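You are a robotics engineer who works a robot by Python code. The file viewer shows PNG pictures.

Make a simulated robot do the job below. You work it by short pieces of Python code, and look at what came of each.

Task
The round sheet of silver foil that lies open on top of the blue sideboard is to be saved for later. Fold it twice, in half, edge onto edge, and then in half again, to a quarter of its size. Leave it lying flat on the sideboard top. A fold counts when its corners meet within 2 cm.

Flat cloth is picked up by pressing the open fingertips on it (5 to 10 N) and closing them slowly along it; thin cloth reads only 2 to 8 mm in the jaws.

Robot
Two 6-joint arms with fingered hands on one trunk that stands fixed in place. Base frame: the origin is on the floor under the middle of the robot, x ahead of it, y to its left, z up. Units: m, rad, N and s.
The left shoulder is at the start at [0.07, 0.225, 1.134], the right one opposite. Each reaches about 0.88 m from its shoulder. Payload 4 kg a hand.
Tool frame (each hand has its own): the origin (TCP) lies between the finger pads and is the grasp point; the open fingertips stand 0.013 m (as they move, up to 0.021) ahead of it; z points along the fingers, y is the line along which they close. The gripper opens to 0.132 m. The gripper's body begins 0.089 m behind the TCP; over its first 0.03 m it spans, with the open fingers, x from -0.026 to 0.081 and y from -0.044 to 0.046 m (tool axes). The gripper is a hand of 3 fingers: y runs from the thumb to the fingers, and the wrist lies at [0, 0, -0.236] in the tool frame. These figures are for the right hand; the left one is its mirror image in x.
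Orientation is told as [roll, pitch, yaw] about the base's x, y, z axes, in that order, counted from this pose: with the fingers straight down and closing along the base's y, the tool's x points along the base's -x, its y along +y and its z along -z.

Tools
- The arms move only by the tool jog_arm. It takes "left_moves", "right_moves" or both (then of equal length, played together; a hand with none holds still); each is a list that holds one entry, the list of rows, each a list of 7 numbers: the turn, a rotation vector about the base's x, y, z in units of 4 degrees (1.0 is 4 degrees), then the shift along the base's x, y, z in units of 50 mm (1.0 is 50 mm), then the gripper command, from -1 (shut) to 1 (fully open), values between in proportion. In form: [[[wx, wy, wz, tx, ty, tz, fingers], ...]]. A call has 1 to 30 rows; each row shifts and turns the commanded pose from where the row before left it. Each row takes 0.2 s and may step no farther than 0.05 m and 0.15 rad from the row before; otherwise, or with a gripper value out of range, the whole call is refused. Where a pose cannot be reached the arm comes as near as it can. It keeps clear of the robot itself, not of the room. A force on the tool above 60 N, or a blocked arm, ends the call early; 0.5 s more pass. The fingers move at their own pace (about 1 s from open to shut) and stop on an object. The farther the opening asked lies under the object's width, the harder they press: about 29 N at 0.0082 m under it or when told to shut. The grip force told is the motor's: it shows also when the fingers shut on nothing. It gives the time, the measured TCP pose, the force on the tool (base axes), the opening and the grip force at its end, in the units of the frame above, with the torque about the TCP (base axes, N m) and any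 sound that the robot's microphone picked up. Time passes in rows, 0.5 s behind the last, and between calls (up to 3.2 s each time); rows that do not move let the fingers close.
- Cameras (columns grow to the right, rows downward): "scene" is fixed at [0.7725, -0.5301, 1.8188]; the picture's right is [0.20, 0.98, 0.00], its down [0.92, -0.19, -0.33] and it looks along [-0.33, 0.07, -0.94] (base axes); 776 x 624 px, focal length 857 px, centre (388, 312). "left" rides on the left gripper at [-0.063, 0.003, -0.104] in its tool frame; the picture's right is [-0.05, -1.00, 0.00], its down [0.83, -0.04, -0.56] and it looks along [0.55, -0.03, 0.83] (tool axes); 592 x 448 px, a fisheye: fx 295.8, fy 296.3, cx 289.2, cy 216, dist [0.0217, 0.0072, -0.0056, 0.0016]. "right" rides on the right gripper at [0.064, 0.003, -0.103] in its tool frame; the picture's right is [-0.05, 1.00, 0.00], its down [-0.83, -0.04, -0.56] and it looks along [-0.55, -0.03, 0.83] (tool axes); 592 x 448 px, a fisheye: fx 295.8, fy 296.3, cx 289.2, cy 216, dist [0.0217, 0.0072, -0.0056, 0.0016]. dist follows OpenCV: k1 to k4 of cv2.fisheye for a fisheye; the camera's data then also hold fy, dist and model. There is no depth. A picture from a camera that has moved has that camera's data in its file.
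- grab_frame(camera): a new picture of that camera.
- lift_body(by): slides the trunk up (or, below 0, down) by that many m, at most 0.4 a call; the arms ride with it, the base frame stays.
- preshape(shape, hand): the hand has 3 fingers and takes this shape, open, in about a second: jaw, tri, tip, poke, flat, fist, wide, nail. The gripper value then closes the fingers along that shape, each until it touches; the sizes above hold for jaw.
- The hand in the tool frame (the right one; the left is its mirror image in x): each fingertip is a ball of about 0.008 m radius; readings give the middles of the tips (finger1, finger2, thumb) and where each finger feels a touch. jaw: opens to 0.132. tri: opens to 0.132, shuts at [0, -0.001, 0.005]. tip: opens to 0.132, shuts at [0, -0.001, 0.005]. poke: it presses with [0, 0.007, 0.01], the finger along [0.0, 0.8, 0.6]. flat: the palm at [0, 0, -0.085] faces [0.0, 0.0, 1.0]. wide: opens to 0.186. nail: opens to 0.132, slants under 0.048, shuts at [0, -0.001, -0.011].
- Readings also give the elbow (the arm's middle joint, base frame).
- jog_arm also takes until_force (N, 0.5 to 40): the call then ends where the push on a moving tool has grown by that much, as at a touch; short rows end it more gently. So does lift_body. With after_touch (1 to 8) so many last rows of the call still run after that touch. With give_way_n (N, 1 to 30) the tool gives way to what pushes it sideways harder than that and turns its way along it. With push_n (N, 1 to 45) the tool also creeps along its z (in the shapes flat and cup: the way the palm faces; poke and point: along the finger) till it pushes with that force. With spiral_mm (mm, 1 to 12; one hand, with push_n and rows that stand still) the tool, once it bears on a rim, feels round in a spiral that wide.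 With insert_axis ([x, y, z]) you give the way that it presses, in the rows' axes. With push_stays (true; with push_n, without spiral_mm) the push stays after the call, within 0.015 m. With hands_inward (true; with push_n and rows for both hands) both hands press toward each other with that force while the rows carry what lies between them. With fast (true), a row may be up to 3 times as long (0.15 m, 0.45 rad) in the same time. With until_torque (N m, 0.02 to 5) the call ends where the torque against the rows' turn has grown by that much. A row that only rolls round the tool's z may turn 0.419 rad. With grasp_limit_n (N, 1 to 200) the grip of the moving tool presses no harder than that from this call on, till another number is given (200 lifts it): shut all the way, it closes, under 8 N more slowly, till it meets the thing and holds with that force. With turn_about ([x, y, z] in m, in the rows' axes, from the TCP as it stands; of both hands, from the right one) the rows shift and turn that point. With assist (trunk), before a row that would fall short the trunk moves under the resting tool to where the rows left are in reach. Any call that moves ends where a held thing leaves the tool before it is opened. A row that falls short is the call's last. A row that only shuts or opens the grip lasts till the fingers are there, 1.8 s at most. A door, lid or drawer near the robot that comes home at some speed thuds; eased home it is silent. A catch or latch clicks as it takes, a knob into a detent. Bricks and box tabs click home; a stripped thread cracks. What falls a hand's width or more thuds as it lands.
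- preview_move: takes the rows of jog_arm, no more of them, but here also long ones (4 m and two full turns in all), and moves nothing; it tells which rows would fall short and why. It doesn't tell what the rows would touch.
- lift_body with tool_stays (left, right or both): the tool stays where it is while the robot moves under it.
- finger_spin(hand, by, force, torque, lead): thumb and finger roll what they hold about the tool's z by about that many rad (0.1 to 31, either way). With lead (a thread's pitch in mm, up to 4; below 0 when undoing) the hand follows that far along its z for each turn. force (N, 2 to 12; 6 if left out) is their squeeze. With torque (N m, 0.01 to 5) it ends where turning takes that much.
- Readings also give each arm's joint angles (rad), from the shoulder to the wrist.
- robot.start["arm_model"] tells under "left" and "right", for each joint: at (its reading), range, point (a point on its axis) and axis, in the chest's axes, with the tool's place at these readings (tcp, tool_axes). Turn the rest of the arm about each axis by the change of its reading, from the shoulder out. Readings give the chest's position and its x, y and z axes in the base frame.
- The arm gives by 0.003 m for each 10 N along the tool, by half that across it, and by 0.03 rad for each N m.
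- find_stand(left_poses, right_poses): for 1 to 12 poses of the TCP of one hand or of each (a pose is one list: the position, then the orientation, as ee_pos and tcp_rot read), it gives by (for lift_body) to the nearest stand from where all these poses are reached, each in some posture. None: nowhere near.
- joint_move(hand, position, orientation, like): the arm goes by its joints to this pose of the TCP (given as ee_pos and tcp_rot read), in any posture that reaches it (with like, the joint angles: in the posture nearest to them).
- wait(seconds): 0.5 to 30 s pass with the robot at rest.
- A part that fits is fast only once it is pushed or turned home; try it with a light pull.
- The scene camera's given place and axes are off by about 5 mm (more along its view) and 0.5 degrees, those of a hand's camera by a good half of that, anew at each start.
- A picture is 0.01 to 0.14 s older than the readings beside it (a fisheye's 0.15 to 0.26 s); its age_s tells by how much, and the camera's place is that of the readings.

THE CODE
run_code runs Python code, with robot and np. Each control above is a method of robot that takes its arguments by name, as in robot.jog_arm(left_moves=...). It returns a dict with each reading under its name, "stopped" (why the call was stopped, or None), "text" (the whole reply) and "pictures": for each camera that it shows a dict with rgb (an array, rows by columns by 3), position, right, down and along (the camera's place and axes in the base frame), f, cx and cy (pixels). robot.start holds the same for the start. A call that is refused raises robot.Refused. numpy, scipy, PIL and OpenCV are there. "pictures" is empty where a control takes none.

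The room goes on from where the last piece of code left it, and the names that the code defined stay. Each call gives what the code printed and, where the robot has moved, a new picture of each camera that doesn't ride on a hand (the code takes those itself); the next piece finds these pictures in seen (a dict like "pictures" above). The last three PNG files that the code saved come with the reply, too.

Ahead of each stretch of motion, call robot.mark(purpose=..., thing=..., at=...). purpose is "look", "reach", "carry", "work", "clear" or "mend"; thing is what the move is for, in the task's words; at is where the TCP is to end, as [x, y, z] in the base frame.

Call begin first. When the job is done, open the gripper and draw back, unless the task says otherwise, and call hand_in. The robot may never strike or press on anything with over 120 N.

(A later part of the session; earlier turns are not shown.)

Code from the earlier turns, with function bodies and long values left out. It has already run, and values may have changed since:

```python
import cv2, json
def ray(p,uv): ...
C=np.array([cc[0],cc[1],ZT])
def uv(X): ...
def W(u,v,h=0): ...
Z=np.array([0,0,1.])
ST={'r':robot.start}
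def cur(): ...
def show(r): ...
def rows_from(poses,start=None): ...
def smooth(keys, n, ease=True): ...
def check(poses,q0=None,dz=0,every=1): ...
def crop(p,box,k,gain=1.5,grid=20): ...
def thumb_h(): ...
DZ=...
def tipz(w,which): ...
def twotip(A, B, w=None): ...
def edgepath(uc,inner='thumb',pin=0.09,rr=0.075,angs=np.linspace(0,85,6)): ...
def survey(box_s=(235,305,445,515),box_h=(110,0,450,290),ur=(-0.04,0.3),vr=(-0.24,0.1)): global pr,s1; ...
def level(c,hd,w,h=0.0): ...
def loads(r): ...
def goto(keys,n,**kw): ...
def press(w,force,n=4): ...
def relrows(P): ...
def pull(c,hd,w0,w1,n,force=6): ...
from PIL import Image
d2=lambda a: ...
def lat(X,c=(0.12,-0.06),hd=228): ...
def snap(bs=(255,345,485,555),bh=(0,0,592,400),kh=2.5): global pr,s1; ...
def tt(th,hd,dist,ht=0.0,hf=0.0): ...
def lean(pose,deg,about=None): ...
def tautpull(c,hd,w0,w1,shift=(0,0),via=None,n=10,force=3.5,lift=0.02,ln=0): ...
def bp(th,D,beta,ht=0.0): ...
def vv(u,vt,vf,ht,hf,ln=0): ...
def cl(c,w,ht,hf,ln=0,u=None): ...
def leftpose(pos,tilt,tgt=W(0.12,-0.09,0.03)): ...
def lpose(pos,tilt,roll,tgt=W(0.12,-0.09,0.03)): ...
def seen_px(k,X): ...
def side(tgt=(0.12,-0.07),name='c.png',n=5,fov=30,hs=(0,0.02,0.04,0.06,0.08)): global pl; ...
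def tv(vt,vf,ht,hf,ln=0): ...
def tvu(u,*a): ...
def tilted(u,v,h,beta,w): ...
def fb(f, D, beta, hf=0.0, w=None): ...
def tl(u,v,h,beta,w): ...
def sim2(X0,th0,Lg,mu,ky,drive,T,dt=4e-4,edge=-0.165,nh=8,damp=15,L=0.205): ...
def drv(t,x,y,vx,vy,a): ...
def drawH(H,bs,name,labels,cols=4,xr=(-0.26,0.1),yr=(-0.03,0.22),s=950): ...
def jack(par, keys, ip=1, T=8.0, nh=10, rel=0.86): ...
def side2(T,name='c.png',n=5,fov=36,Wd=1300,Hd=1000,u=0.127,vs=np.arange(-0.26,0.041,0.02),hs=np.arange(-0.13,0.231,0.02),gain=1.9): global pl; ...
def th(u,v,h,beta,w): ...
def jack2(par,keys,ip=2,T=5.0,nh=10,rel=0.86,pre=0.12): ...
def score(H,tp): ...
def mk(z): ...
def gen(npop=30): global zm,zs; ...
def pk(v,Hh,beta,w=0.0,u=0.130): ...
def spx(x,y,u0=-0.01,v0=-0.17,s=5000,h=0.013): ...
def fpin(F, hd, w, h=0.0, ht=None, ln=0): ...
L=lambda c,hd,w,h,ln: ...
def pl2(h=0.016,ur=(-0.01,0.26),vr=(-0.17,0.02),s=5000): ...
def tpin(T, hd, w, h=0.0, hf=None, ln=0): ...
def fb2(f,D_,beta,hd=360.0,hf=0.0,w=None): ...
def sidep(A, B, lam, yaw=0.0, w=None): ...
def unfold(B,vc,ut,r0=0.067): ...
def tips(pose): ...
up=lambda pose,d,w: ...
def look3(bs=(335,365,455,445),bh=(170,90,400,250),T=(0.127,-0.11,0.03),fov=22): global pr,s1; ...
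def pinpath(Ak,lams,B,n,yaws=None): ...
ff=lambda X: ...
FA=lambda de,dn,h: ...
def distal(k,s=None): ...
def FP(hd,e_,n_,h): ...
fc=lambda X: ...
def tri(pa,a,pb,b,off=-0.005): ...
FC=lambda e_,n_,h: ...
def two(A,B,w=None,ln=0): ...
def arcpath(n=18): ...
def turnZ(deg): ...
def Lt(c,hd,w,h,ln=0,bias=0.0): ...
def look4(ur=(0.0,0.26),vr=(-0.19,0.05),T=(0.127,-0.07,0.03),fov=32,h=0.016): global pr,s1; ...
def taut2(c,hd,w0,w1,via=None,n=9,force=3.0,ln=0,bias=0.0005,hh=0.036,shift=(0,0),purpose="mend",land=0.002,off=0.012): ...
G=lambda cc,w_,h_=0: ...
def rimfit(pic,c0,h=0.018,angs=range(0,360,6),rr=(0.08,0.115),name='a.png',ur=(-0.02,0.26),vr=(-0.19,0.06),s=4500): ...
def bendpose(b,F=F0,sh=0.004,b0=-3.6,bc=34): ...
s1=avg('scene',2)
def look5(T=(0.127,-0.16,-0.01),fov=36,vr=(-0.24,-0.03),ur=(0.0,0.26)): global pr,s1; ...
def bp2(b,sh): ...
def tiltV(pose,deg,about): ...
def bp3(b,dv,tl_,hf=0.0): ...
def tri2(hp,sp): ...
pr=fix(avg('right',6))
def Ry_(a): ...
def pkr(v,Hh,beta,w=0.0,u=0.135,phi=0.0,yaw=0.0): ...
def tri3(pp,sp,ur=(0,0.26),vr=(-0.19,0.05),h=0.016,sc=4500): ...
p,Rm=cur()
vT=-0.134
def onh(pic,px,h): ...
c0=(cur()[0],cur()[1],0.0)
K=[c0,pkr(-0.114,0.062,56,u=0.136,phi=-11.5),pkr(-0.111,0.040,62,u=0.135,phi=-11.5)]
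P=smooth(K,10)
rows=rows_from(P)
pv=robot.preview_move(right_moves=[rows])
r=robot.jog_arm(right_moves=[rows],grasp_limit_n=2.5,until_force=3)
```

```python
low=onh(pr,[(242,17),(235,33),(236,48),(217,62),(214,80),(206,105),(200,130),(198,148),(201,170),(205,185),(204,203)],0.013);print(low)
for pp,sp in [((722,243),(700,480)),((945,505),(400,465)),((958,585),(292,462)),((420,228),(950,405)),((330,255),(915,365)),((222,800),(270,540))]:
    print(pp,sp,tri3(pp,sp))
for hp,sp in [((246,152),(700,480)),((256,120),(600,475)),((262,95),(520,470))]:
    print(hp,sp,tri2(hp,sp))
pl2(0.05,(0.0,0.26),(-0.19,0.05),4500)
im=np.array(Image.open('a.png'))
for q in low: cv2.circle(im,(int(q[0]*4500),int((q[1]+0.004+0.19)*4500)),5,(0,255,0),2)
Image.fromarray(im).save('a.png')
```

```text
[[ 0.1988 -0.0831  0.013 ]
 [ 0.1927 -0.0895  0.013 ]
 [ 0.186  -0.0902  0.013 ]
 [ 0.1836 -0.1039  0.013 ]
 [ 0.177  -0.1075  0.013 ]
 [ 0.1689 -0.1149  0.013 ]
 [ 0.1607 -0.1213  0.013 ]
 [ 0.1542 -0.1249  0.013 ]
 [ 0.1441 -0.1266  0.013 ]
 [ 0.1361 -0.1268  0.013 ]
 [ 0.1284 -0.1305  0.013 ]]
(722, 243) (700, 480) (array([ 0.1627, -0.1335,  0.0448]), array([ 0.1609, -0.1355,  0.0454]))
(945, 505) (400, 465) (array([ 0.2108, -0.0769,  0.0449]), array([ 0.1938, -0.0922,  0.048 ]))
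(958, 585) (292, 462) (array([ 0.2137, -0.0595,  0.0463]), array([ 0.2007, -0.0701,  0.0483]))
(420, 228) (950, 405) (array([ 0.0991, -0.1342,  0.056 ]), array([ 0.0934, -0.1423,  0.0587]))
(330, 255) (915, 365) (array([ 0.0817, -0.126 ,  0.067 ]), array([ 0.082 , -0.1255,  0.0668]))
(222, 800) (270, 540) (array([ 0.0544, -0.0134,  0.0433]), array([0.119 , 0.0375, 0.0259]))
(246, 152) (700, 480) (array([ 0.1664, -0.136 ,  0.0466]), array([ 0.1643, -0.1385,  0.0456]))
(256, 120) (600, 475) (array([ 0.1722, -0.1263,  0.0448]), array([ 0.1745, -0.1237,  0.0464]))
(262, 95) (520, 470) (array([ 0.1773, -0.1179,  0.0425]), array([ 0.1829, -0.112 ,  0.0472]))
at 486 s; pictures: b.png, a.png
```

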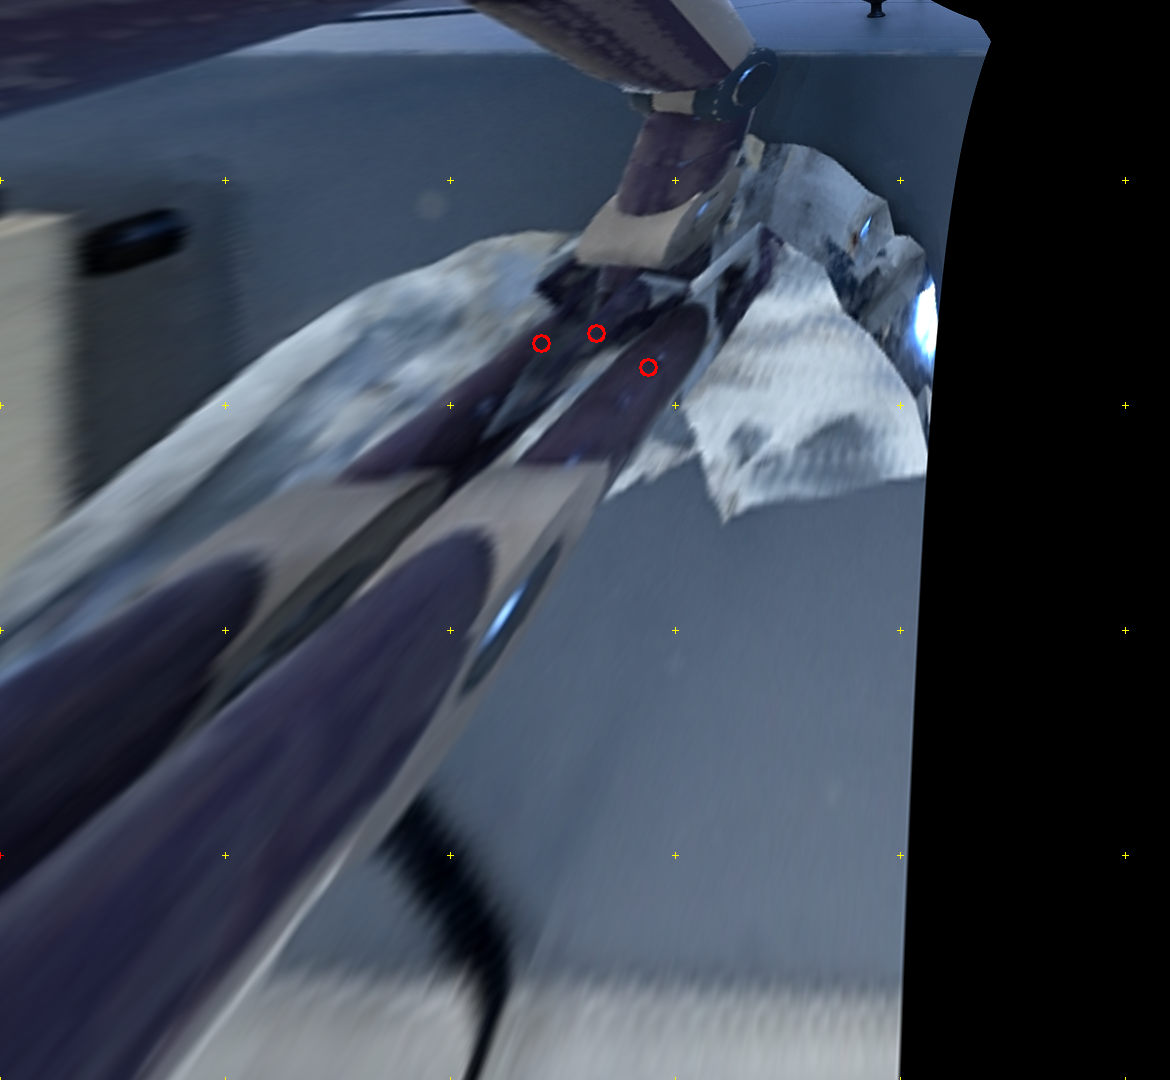

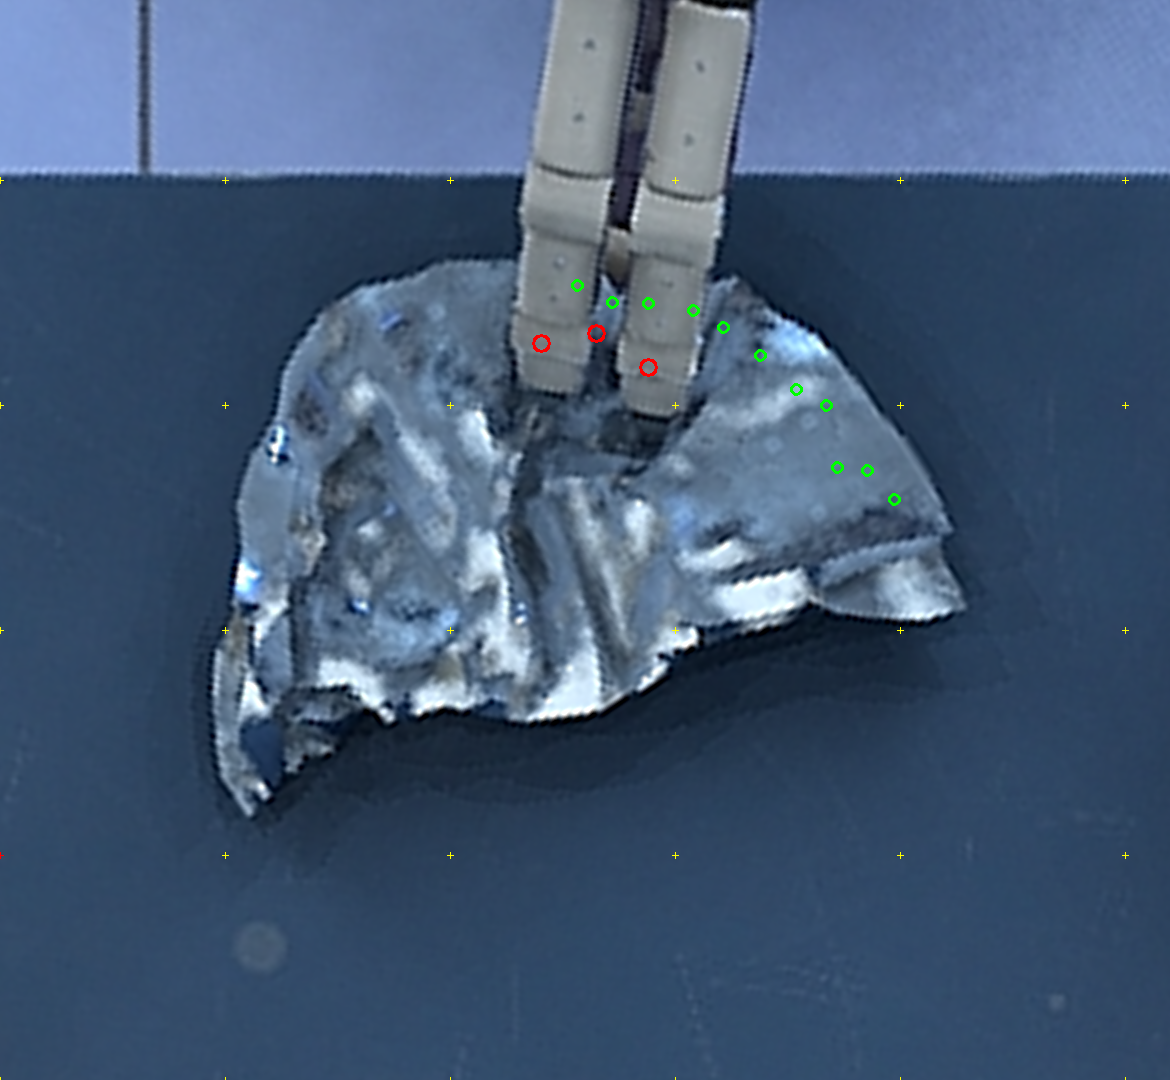

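```python
c0=(cur()[0],cur()[1],0.0)
ph=-11.5
K=[c0,pkr(-0.108,0.029,63,u=0.134,phi=ph)]
P=smooth(K,4);rows=rows_from(P)
r=robot.jog_arm(right_moves=[rows],grasp_limit_n=2.5,until_force=3);show(r)
if r['stopped'] is None:
    c0=(cur()[0],cur()[1],0.0)
    P=[pkr(-0.107,0.031,62,0.008,u=0.134,phi=ph),pkr(-0.107,0.034,61,0.016,u=0.134,phi=ph),pkr(-0.108,0.035,60,0.020,u=0.134,phi=ph)]
    P+=[P[-1]]
    P+=smooth([P[-1],pkr(-0.140,0.046,55,0.024,u=0.141,phi=ph),pkr(-0.160,0.075,36,0.04,u=0.143,phi=-8)],10)
    rows=rows_from(P)
    pv=robot.preview_move(right_moves=[rows]);print(pv['text'][:100])
    robot.mark(purpose="clear",thing="foil, first fold",at=list(map(float,P[-1][0])))
    r=robot.jog_arm(right_moves=[rows],grasp_limit_n=200);show(r);ST['w']=0.04
look4(T=(0.135,-0.10,0.04),fov=30)
```

```text
t 487.1 stop None uvh [ 0.1346 -0.114   0.0422] rpy [  63.3   -5.2 -145.9] F(uvz) [ 0.4 -0.1  1.3] T [-0.01, 0.03, 0.01] w 0.0001 gf 2.5
  tips [[0.0118, 0.0036, 0.0067], [-0.0125, 0.003, 0.0059], [-0.0002, -0.0061, 0.0058]] q [2.32, 0.283, 0.0, 2.072, 0.927, 1.114, -0.41] elbow [ 0.0665 -0.3858  0.4521] chest [0.0206, 0.0, 1.0534]
   {"right joints allow a turn about the tool's z of": [3.316, -2.443]}
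every row is in reach
right fingertips at the last pose, as now bent (base frame): [[0.543, -0.417, 
t 490.5 stop None uvh [ 0.1445 -0.1626  0.0902] rpy [  36.1   -6.6 -139.9] F(uvz) [-0.9  0.2 -0.5] T [0.05, 0.02, 0.0] w 0.0396 gf 0.1
  tips [[0.0117, 0.0283, 0.0047], [-0.012, 0.0278, 0.0044], [0.0, -0.0292, 0.0041]] q [2.705, 0.389, 0.0, 2.087, 1.56, 0.768, -1.218] elbow [-0.0239 -0.4288  0.5196] chest [0.0208, 0.0005, 1.0534]
   {"right joints allow a turn about the tool's z of": [4.189, -1.745]}
at 490 s; pictures: scene, a.png, b.png, c.png
```

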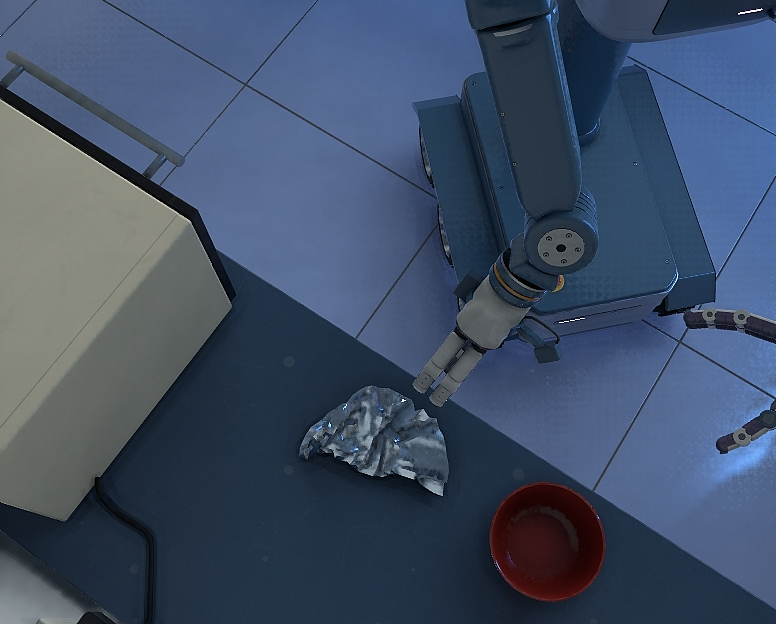

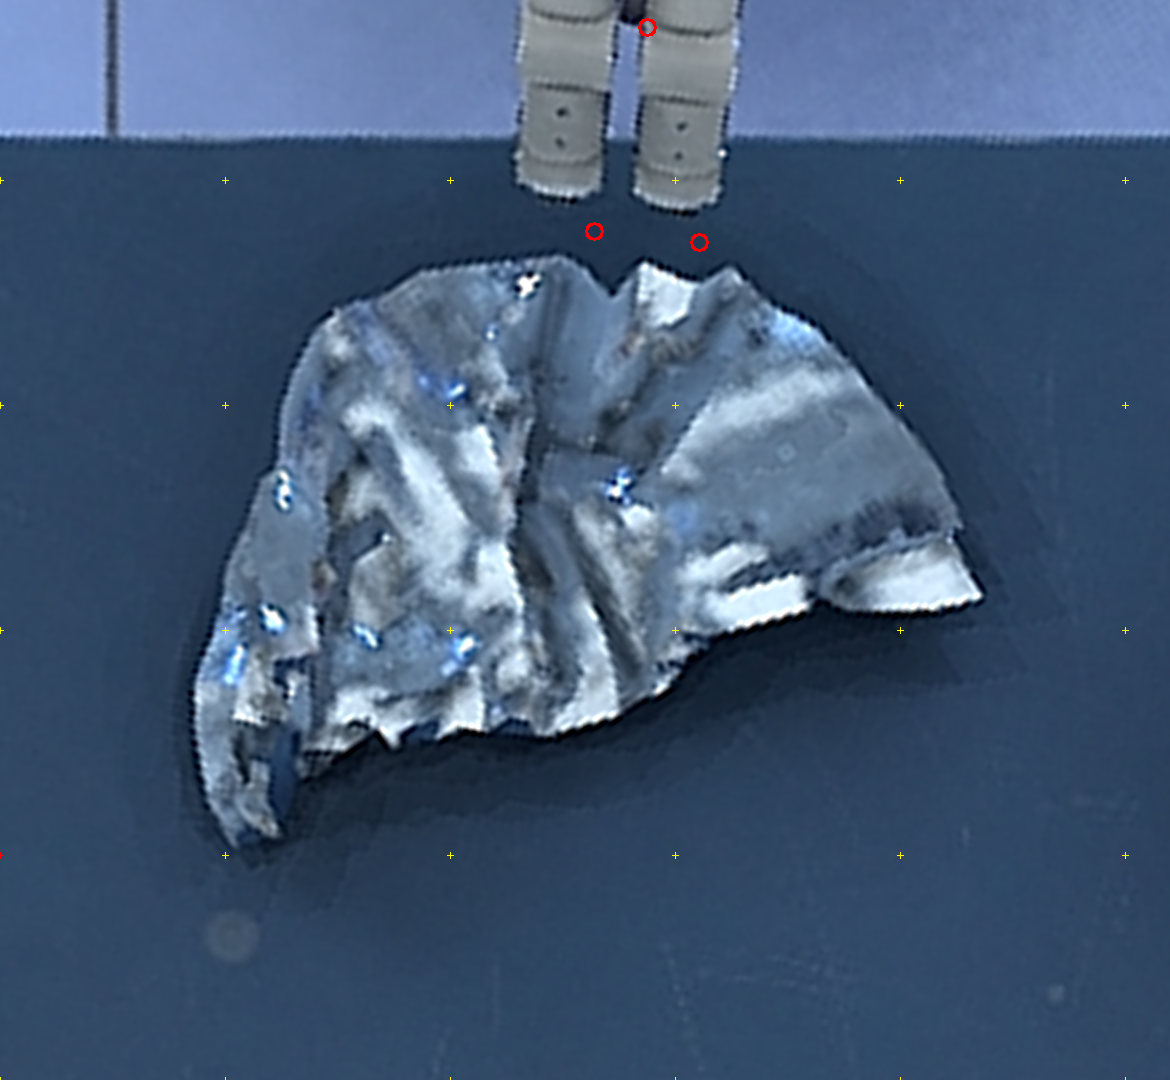

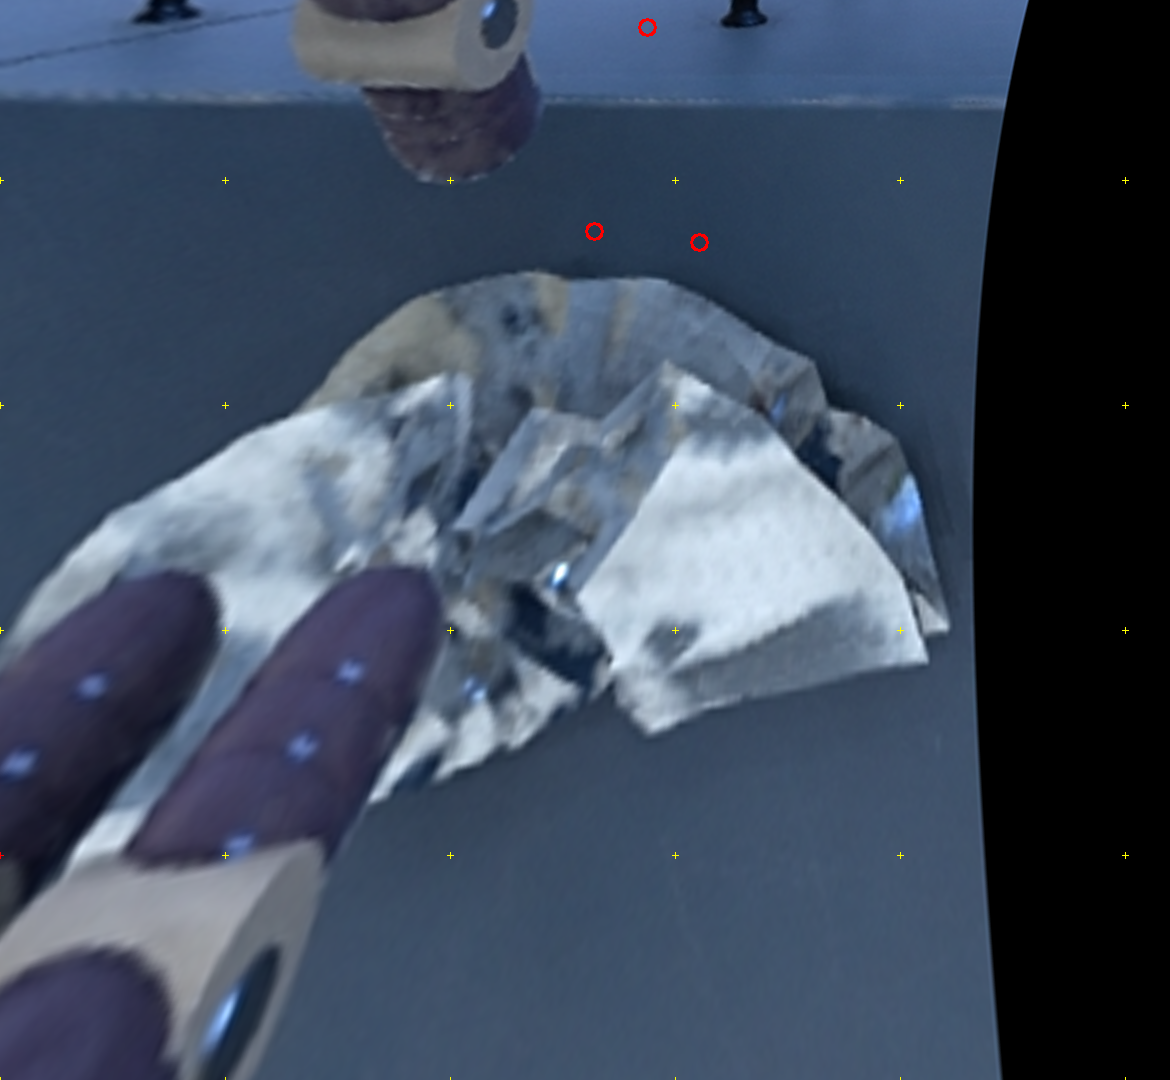

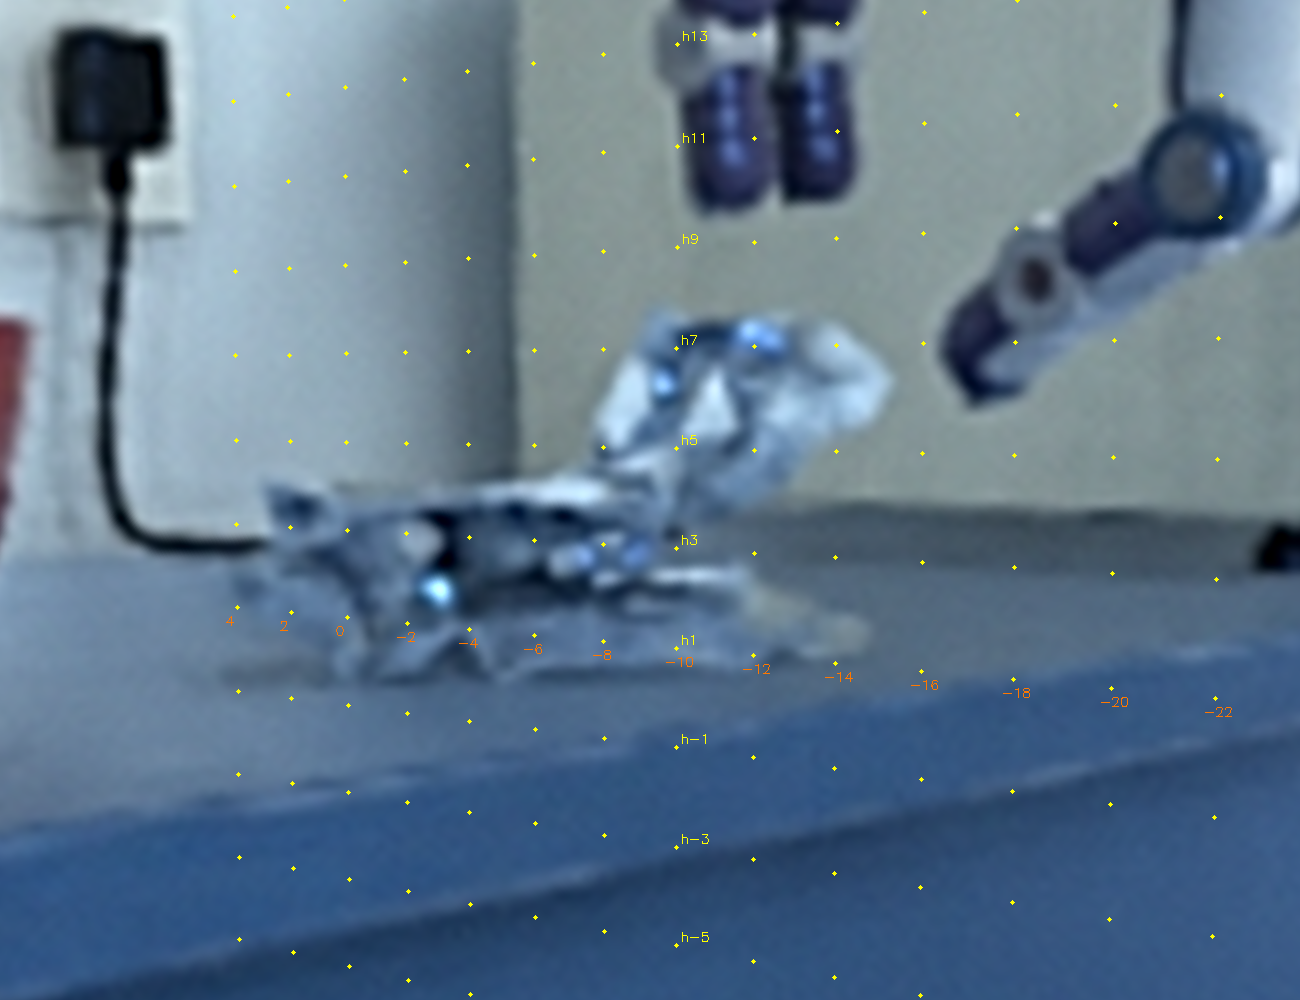

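```python
def tri4(pa,pb,ur=(0,0.26),vr=(-0.19,0.05),h=0.016,sc=4500):
    o1=np.array(s1['position']);X=W(ur[0]+pa[0]/sc-0.003,vr[0]+pa[1]/sc-0.004,h);d1=X-o1;d1/=np.linalg.norm(d1)
    o2=np.array(pr['position']);Y=W(ur[0]+pb[0]/sc,vr[0]+pb[1]/sc,h);d2_=Y-o2;d2_/=np.linalg.norm(d2_)
    t=np.linalg.lstsq(np.c_[d1,-d2_],o2-o1,rcond=None)[0];A=o1+t[0]*d1;B=o2+t[1]*d2_;return uv(A)[0],uv(B)[0]
for pa,pb in [((730,265),(668,362)),((640,260),(535,408)),((555,255),(455,372)),((610,295),(455,528)),((958,525),(925,662)),((820,330),(775,425)),((420,270),(250,435)),((335,315),(110,515)),((660,470),(580,595)),((822,575),(650,735))]:
    print(pa,pb,tri4(pa,pb))
Image.fromarray(crop(pr,(150,0,450,260),4.0,1.3)).save('b.png')
```

```text
(730, 265) (668, 362) (array([ 0.1614, -0.129 ,  0.0439]), array([ 0.1613, -0.129 ,  0.0439]))
(640, 260) (535, 408) (array([ 0.1429, -0.128 ,  0.0533]), array([ 0.1432, -0.1278,  0.0532]))
(555, 255) (455, 372) (array([ 0.124 , -0.1303,  0.0475]), array([ 0.1251, -0.1296,  0.0472]))
(610, 295) (455, 528) (array([ 0.1376, -0.1182,  0.0642]), array([ 0.1381, -0.1179,  0.064 ]))
(958, 525) (925, 662) (array([ 0.2107, -0.073 ,  0.0425]), array([ 0.2078, -0.0731,  0.0426]))
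(820, 330) (775, 425) (array([ 0.1807, -0.1155,  0.0413]), array([ 0.1799, -0.1156,  0.0414]))
(420, 270) (250, 435) (array([ 0.0961, -0.1254,  0.0551]), array([ 0.0971, -0.1246,  0.0548]))
(335, 315) (110, 515) (array([ 0.0785, -0.1151,  0.0587]), array([ 0.0788, -0.1148,  0.0586]))
(660, 470) (580, 595) (array([ 0.1462, -0.0849,  0.0425]), array([ 0.1446, -0.0856,  0.0427]))
(822, 575) (650, 735) (array([ 0.1815, -0.0615,  0.047 ]), array([ 0.1606, -0.0679,  0.0492]))
at 490 s; pictures: b.png
```

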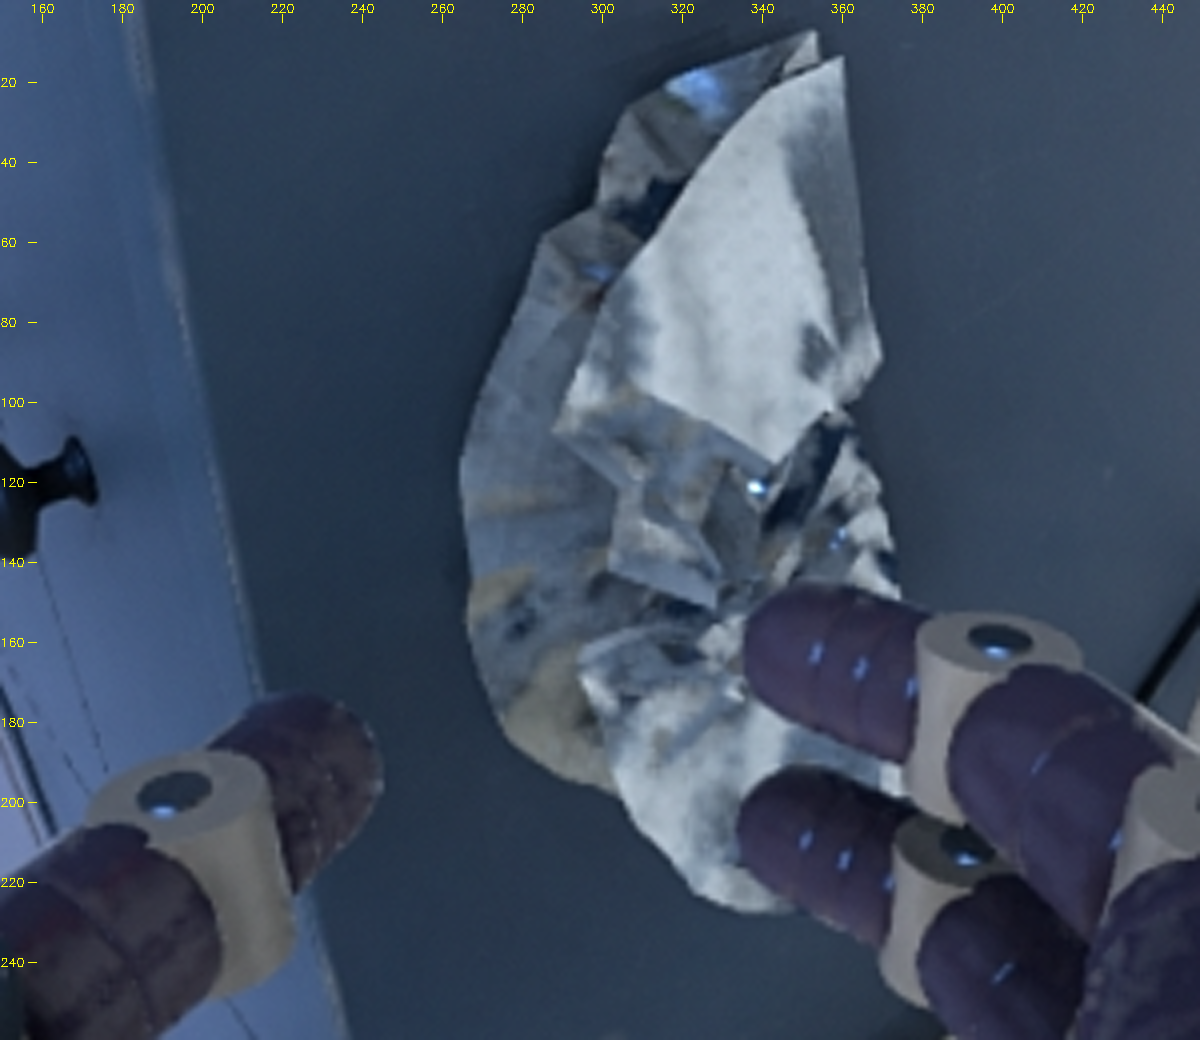

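```python
c=np.array([0.134,-0.097]);hd=275
for ln in (0,3,6):
    via=[Lt((0.14,-0.135),325,0.045,0.075,ln)]
    Ks=[(cur()[0],cur()[1],0.04)]+via+[Lt(c,hd,0.056,0.06,ln),Lt(c,hd,0.064,0.0,ln),Lt(c,hd,0.076,0.0,ln)]
    print(ln);check(smooth(Ks[:3],8)+Ks[3:],dz=DZ,every=3)
    print(tips(Ks[-1]))
```

```text
0
0 [ 0.1438 -0.1586  0.0931] [ 2.71  0.42  2.    1.76  0.77 -1.36] err 0.0 0.0 elb [-0.02 -0.4   0.51] wr [ 0.18 -0.27  0.3 ] oven 0.295
3 [ 0.1399 -0.1343  0.0988] [ 2.59  0.6   1.51  2.53  1.05 -1.74] err 0.0 0.0 elb [-0.04 -0.36  0.47] wr [ 0.14 -0.14  0.34] oven 0.25
6 [ 0.1351 -0.1037  0.0879] [ 2.49  0.6   1.36  2.59  1.09 -1.13] err 0.0 0.0 elb [-0.03 -0.35  0.45] wr [ 0.14 -0.1   0.32] oven 0.238
9 [ 0.1341 -0.097   0.0238] [ 2.35  0.61  1.34  2.62  0.96 -1.02] err 0.0 0.0 elb [-0.01 -0.33  0.42] wr [ 0.14 -0.1   0.26] oven 0.22
[array([ 0.0882, -0.0809,  0.0195]), array([ 0.0861, -0.1049,  0.0195]), array([ 0.1808, -0.1011,  0.0195])]
3
0 [ 0.1438 -0.1586  0.0931] [ 2.71  0.43  2.01  1.75  0.77 -1.35] err 0.0 0.0 elb [-0.02 -0.4   0.51] wr [ 0.18 -0.28  0.3 ] oven 0.294
3 [ 0.1398 -0.1344  0.0988] [ 2.64  0.64  1.56  2.48  1.   -1.71] err 0.0 0.0 elb [-0.06 -0.36  0.47] wr [ 0.13 -0.15  0.33] oven 0.242
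6 [ 0.1351 -0.1039  0.0879] [ 2.53  0.62  1.43  2.53  1.02 -1.08] err 0.0 0.0 elb [-0.04 -0.35  0.46] wr [ 0.14 -0.12  0.32] oven 0.237
9 [ 0.134  -0.0972  0.0238] [ 2.39  0.63  1.41  2.54  0.9  -0.95] err 0.0 0.0 elb [-0.02 -0.33  0.43] wr [ 0.14 -0.11  0.26] oven 0.22
[array([ 0.0882, -0.0809,  0.0201]), array([ 0.0861, -0.1048,  0.0189]), array([ 0.1808, -0.1011,  0.0195])]
6
0 [ 0.1437 -0.1586  0.0931] [ 2.72  0.44  2.02  1.73  0.77 -1.34] err 0.0 0.0 elb [-0.02 -0.4   0.51] wr [ 0.17 -0.28  0.3 ] oven 0.294
3 [ 0.1396 -0.1345  0.0988] [ 2.68  0.69  1.61  2.43  0.95 -1.68] err 0.0 0.0 elb [-0.08 -0.36  0.47] wr [ 0.12 -0.15  0.33] oven 0.234
6 [ 0.135  -0.1041  0.0879] [ 2.57  0.64  1.49  2.45  0.96 -1.02] err 0.0 0.0 elb [-0.05 -0.35  0.46] wr [ 0.13 -0.13  0.32] oven 0.236
9 [ 0.134  -0.0974  0.0238] [ 2.42  0.64  1.47  2.45  0.84 -0.88] err 0.0 0.0 elb [-0.03 -0.33  0.43] wr [ 0.14 -0.12  0.26] oven 0.22
[array([ 0.0882, -0.0809,  0.0208]), array([ 0.0861, -0.1047,  0.0183]), array([ 0.1808, -0.1011,  0.0195])]
at 490 s; pictures: none, as the robot has not moved
```

```python
via=[Lt((0.14,-0.135),325,0.048,0.075,0)]
r=taut2(c,275,0.064,0.076,via=via,n=11,force=2.5,ln=0,hh=0.06,purpose="work")
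look4(T=(0.135,-0.09,0.03),fov=30)
```

```text
Traceback (most recent call last):
  File "code241", line 2, in <module>
    r=taut2(c,275,0.064,0.076,via=via,n=11,force=2.5,ln=0,hh=0.06,purpose="work")
  File "code197", line 6, in taut2
    pv=robot.preview_move(right_moves=[rows_from(A+P[1:])])['text']
                                       ~~~~~~~~~^^^^^^^^^
  File "code6", line 19, in rows_from
    assert np.linalg.norm(rv)<0.1499 and np.linalg.norm(d)<0.0499,(np.linalg.norm(rv),np.linalg.norm(d))
           ^^^^^^^^^^^^^^^^^^^^^^^^^^^^^^^^^^^^^^^^^^^^^^^^^^^^^^
AssertionError: (0.15508142454199655, 0.0055710951008955505)
at 490 s; pictures: none, as the robot has not moved
```

```python
r=taut2(c,275,0.064,0.076,via=via,n=13,force=2.5,ln=0,hh=0.06,purpose="work")
look4(T=(0.135,-0.09,0.03),fov=30)
```

```text
t 494.9 stop None uvh [ 0.1348 -0.0982  0.0257] rpy [  0.9  -0.5 139.3] F(uvz) [-0.8  0.1  0.6] T [-0.01, 0.04, -0.01] w 0.0632 gf 0.1
  tips [[0.012, 0.0397, 0.004], [-0.0126, 0.0386, 0.0054], [-0.0004, -0.0415, 0.0036]] q [2.349, 0.614, 0.0, 1.333, 2.628, 0.974, -1.025] elbow [-0.0293 -0.3452  0.4268] chest [0.0208, 0.0003, 1.0534]
   {"right joints allow a turn about the tool's z of": [4.014, -1.92]}
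[array([ 0.0962, -0.083 ,  0.0222]), array([ 0.0953, -0.1076,  0.021 ]), array([ 0.1761, -0.102 ,  0.0215])] [ 0.6   0.71 -0.11 -0.03]
t 497.0 stop None uvh [ 0.1347 -0.0965  0.0244] rpy [  0.7  -0.6 139.5] F(uvz) [ 0.1 -0.6  3.1] T [0.06, -0.1, 0.02] w 0.0793 gf 2.6
  tips [[0.0114, 0.0494, 0.005], [-0.0121, 0.0475, 0.0047], [0.0002, -0.0489, 0.0041]] q [2.346, 0.616, 0.0, 1.332, 2.63, 0.972, -1.026] elbow [-0.0306 -0.3444  0.428 ] chest [0.0204, 0.0005, 1.0534]
   {"right joints allow a turn about the tool's z of": [4.014, -1.92]}
[array([ 0.0864, -0.081 ,  0.0199]), array([ 0.0863, -0.1046,  0.0204]), array([ 0.1834, -0.1005,  0.0197])] [3.1  0.42 2.68 0.11]
at 497 s; pictures: scene, a.png, b.png, c.png
```

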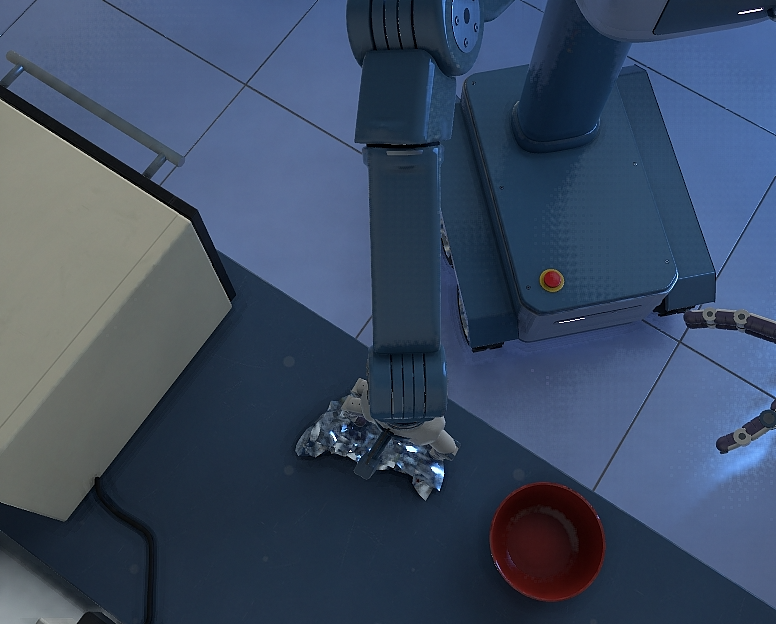

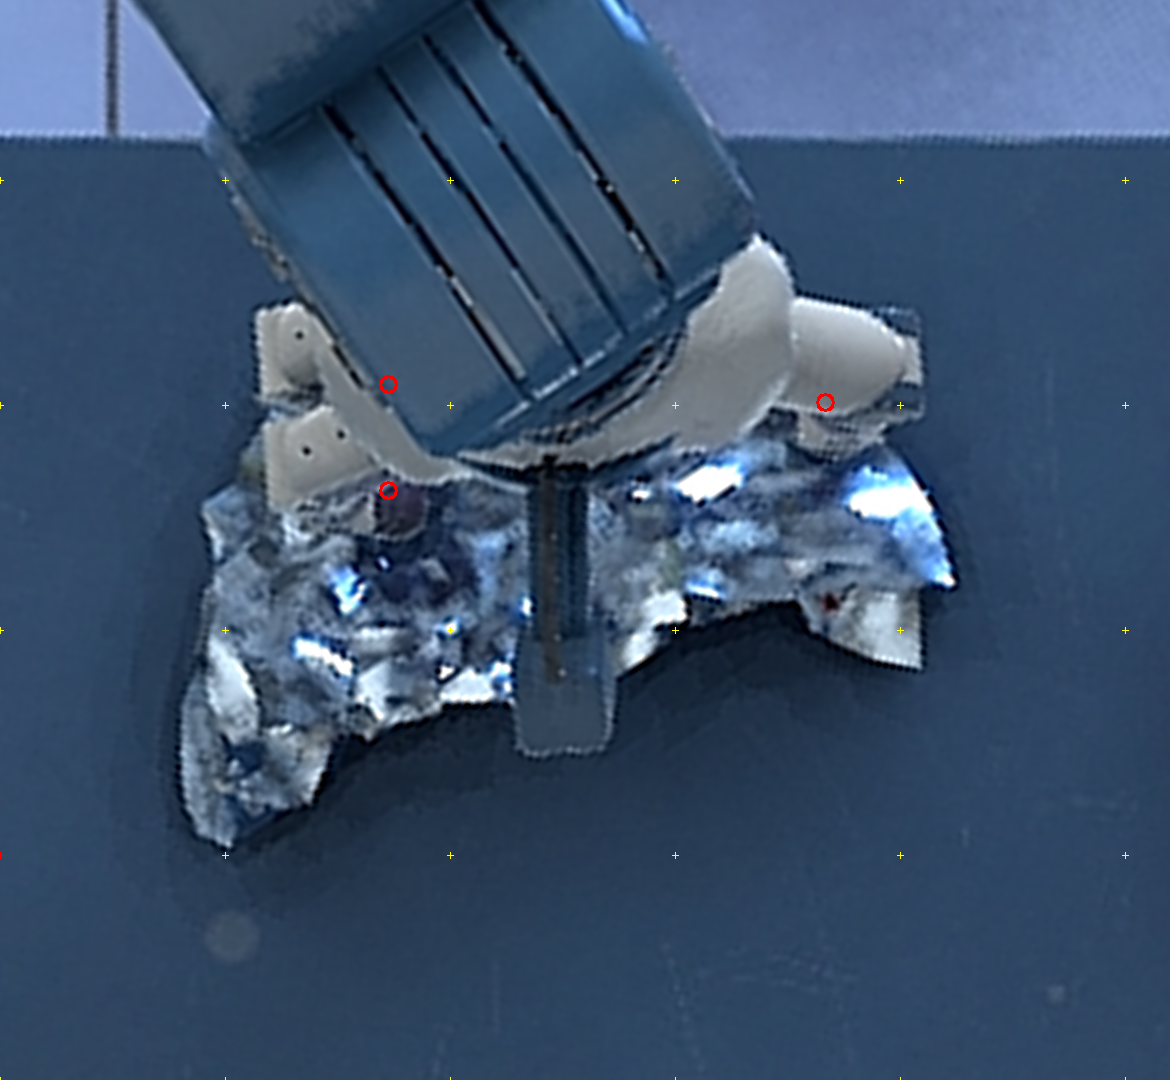

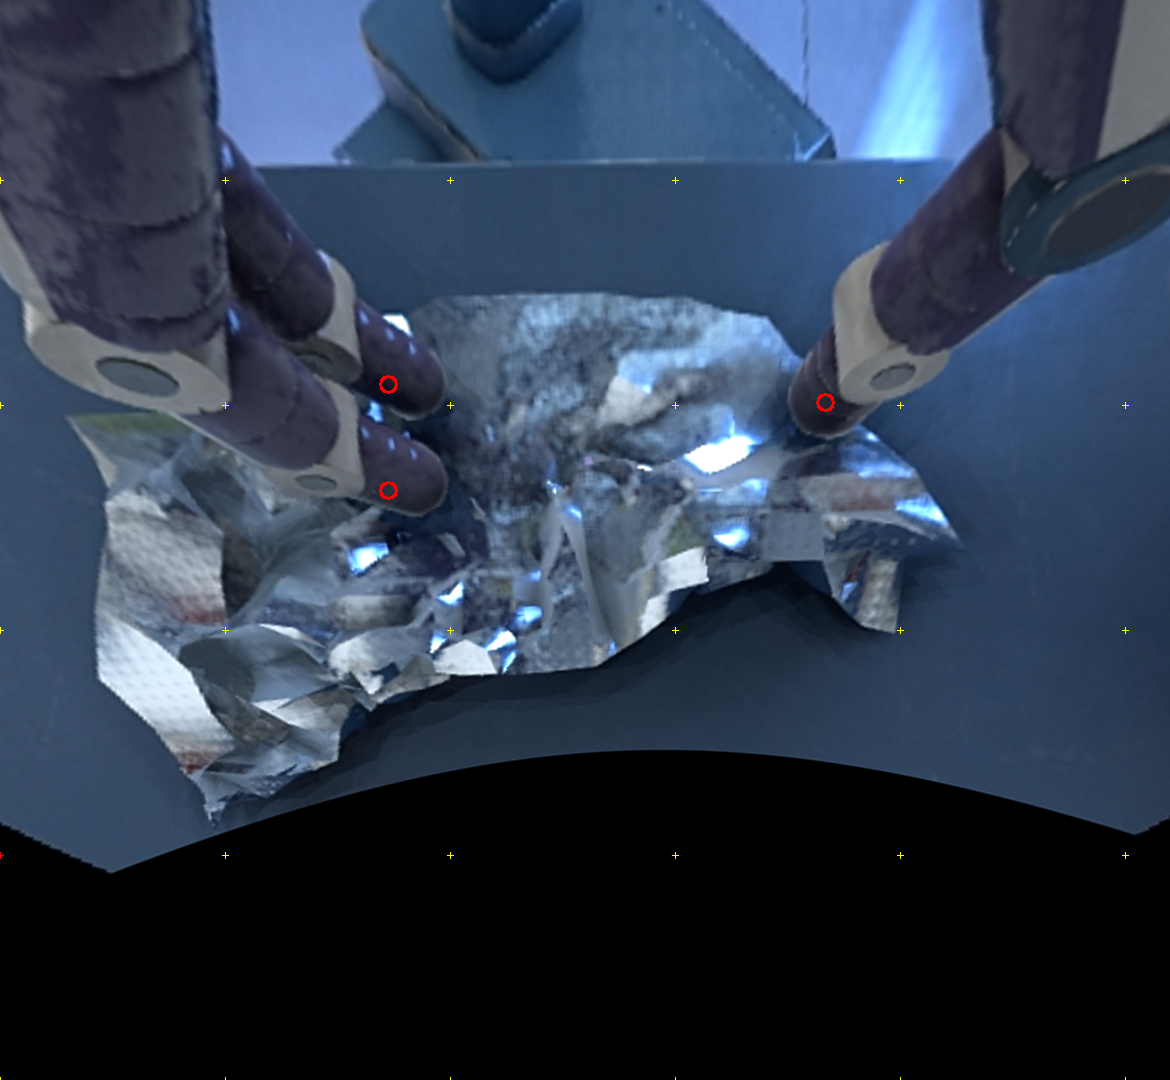

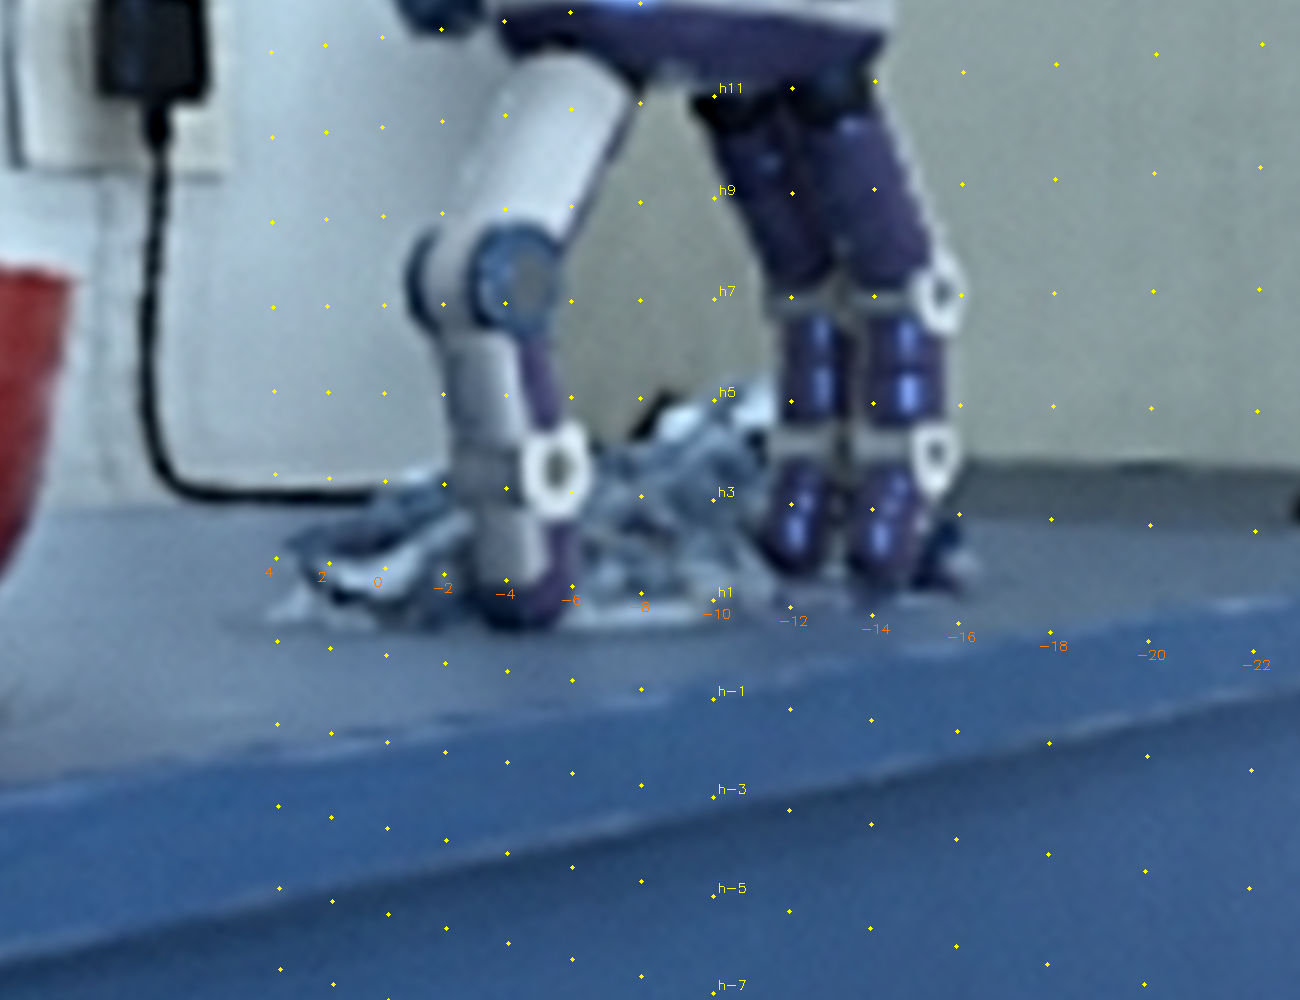

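```python
Image.fromarray(crop(pr,(100,0,520,260),3.0,1.3)).save('d.png')
c1=np.array([0.125,-0.056]);hd1=278;ln=4
p0,Ra=cur()
K=[(p0,Ra,0.076),(p0+Z*0.012,Ra,0.076),Lt((0.132,-0.088),276,0.084,0.045,1),Lt(c1,hd1,0.104,0.058,ln)]
P=[(p0+Z*0.004,Ra,0.076),(p0+Z*0.012,Ra,0.076)]+smooth(K[1:],7)
rows=rows_from(P);pv=robot.preview_move(right_moves=[rows_from(P+[Lt(c1,hd1,0.112,0.03,ln),Lt(c1,hd1,0.112,0.0,ln)])])['text'];print(pv[:300])
if pv.startswith('every'):
    robot.mark(purpose="work",thing="foil, press the first crease",at=list(map(float,Lt(c1,hd1,0.112,0.0,ln)[0])))
    r=robot.jog_arm(right_moves=[rows]);show(r);ST['w']=0.104
    look4(T=(0.125,-0.07,0.03),fov=30)
```

```text
every row is in reach
right fingertips at the last pose, as now bent (base frame): [[0.569, -0.554, 0.809], [0.551, -0.539, 0.807], [0.619, -0.469, 0.807]]
t 499.4 stop None uvh [ 0.1243 -0.0572  0.0807] rpy [  0.5   4.4 142.7] F(uvz) [ 0.4 -0.1  0.1] T [0.0, 0.01, 0.0] w 0.1027 gf 0.0
  tips [[0.0128, 0.0598, 0.0053], [-0.012, 0.0601, 0.0051], [0.001, -0.0607, 0.0049]] q [2.41, 0.628, 0.0, 1.225, 2.595, 1.049, -1.122] elbow [-0.0381 -0.3467  0.4381] chest [0.0208, 0.0003, 1.0534]
   {"right joints allow a turn about the tool's z of": [4.189, -1.745]}
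at 499 s; pictures: scene, a.png, b.png, c.png
```

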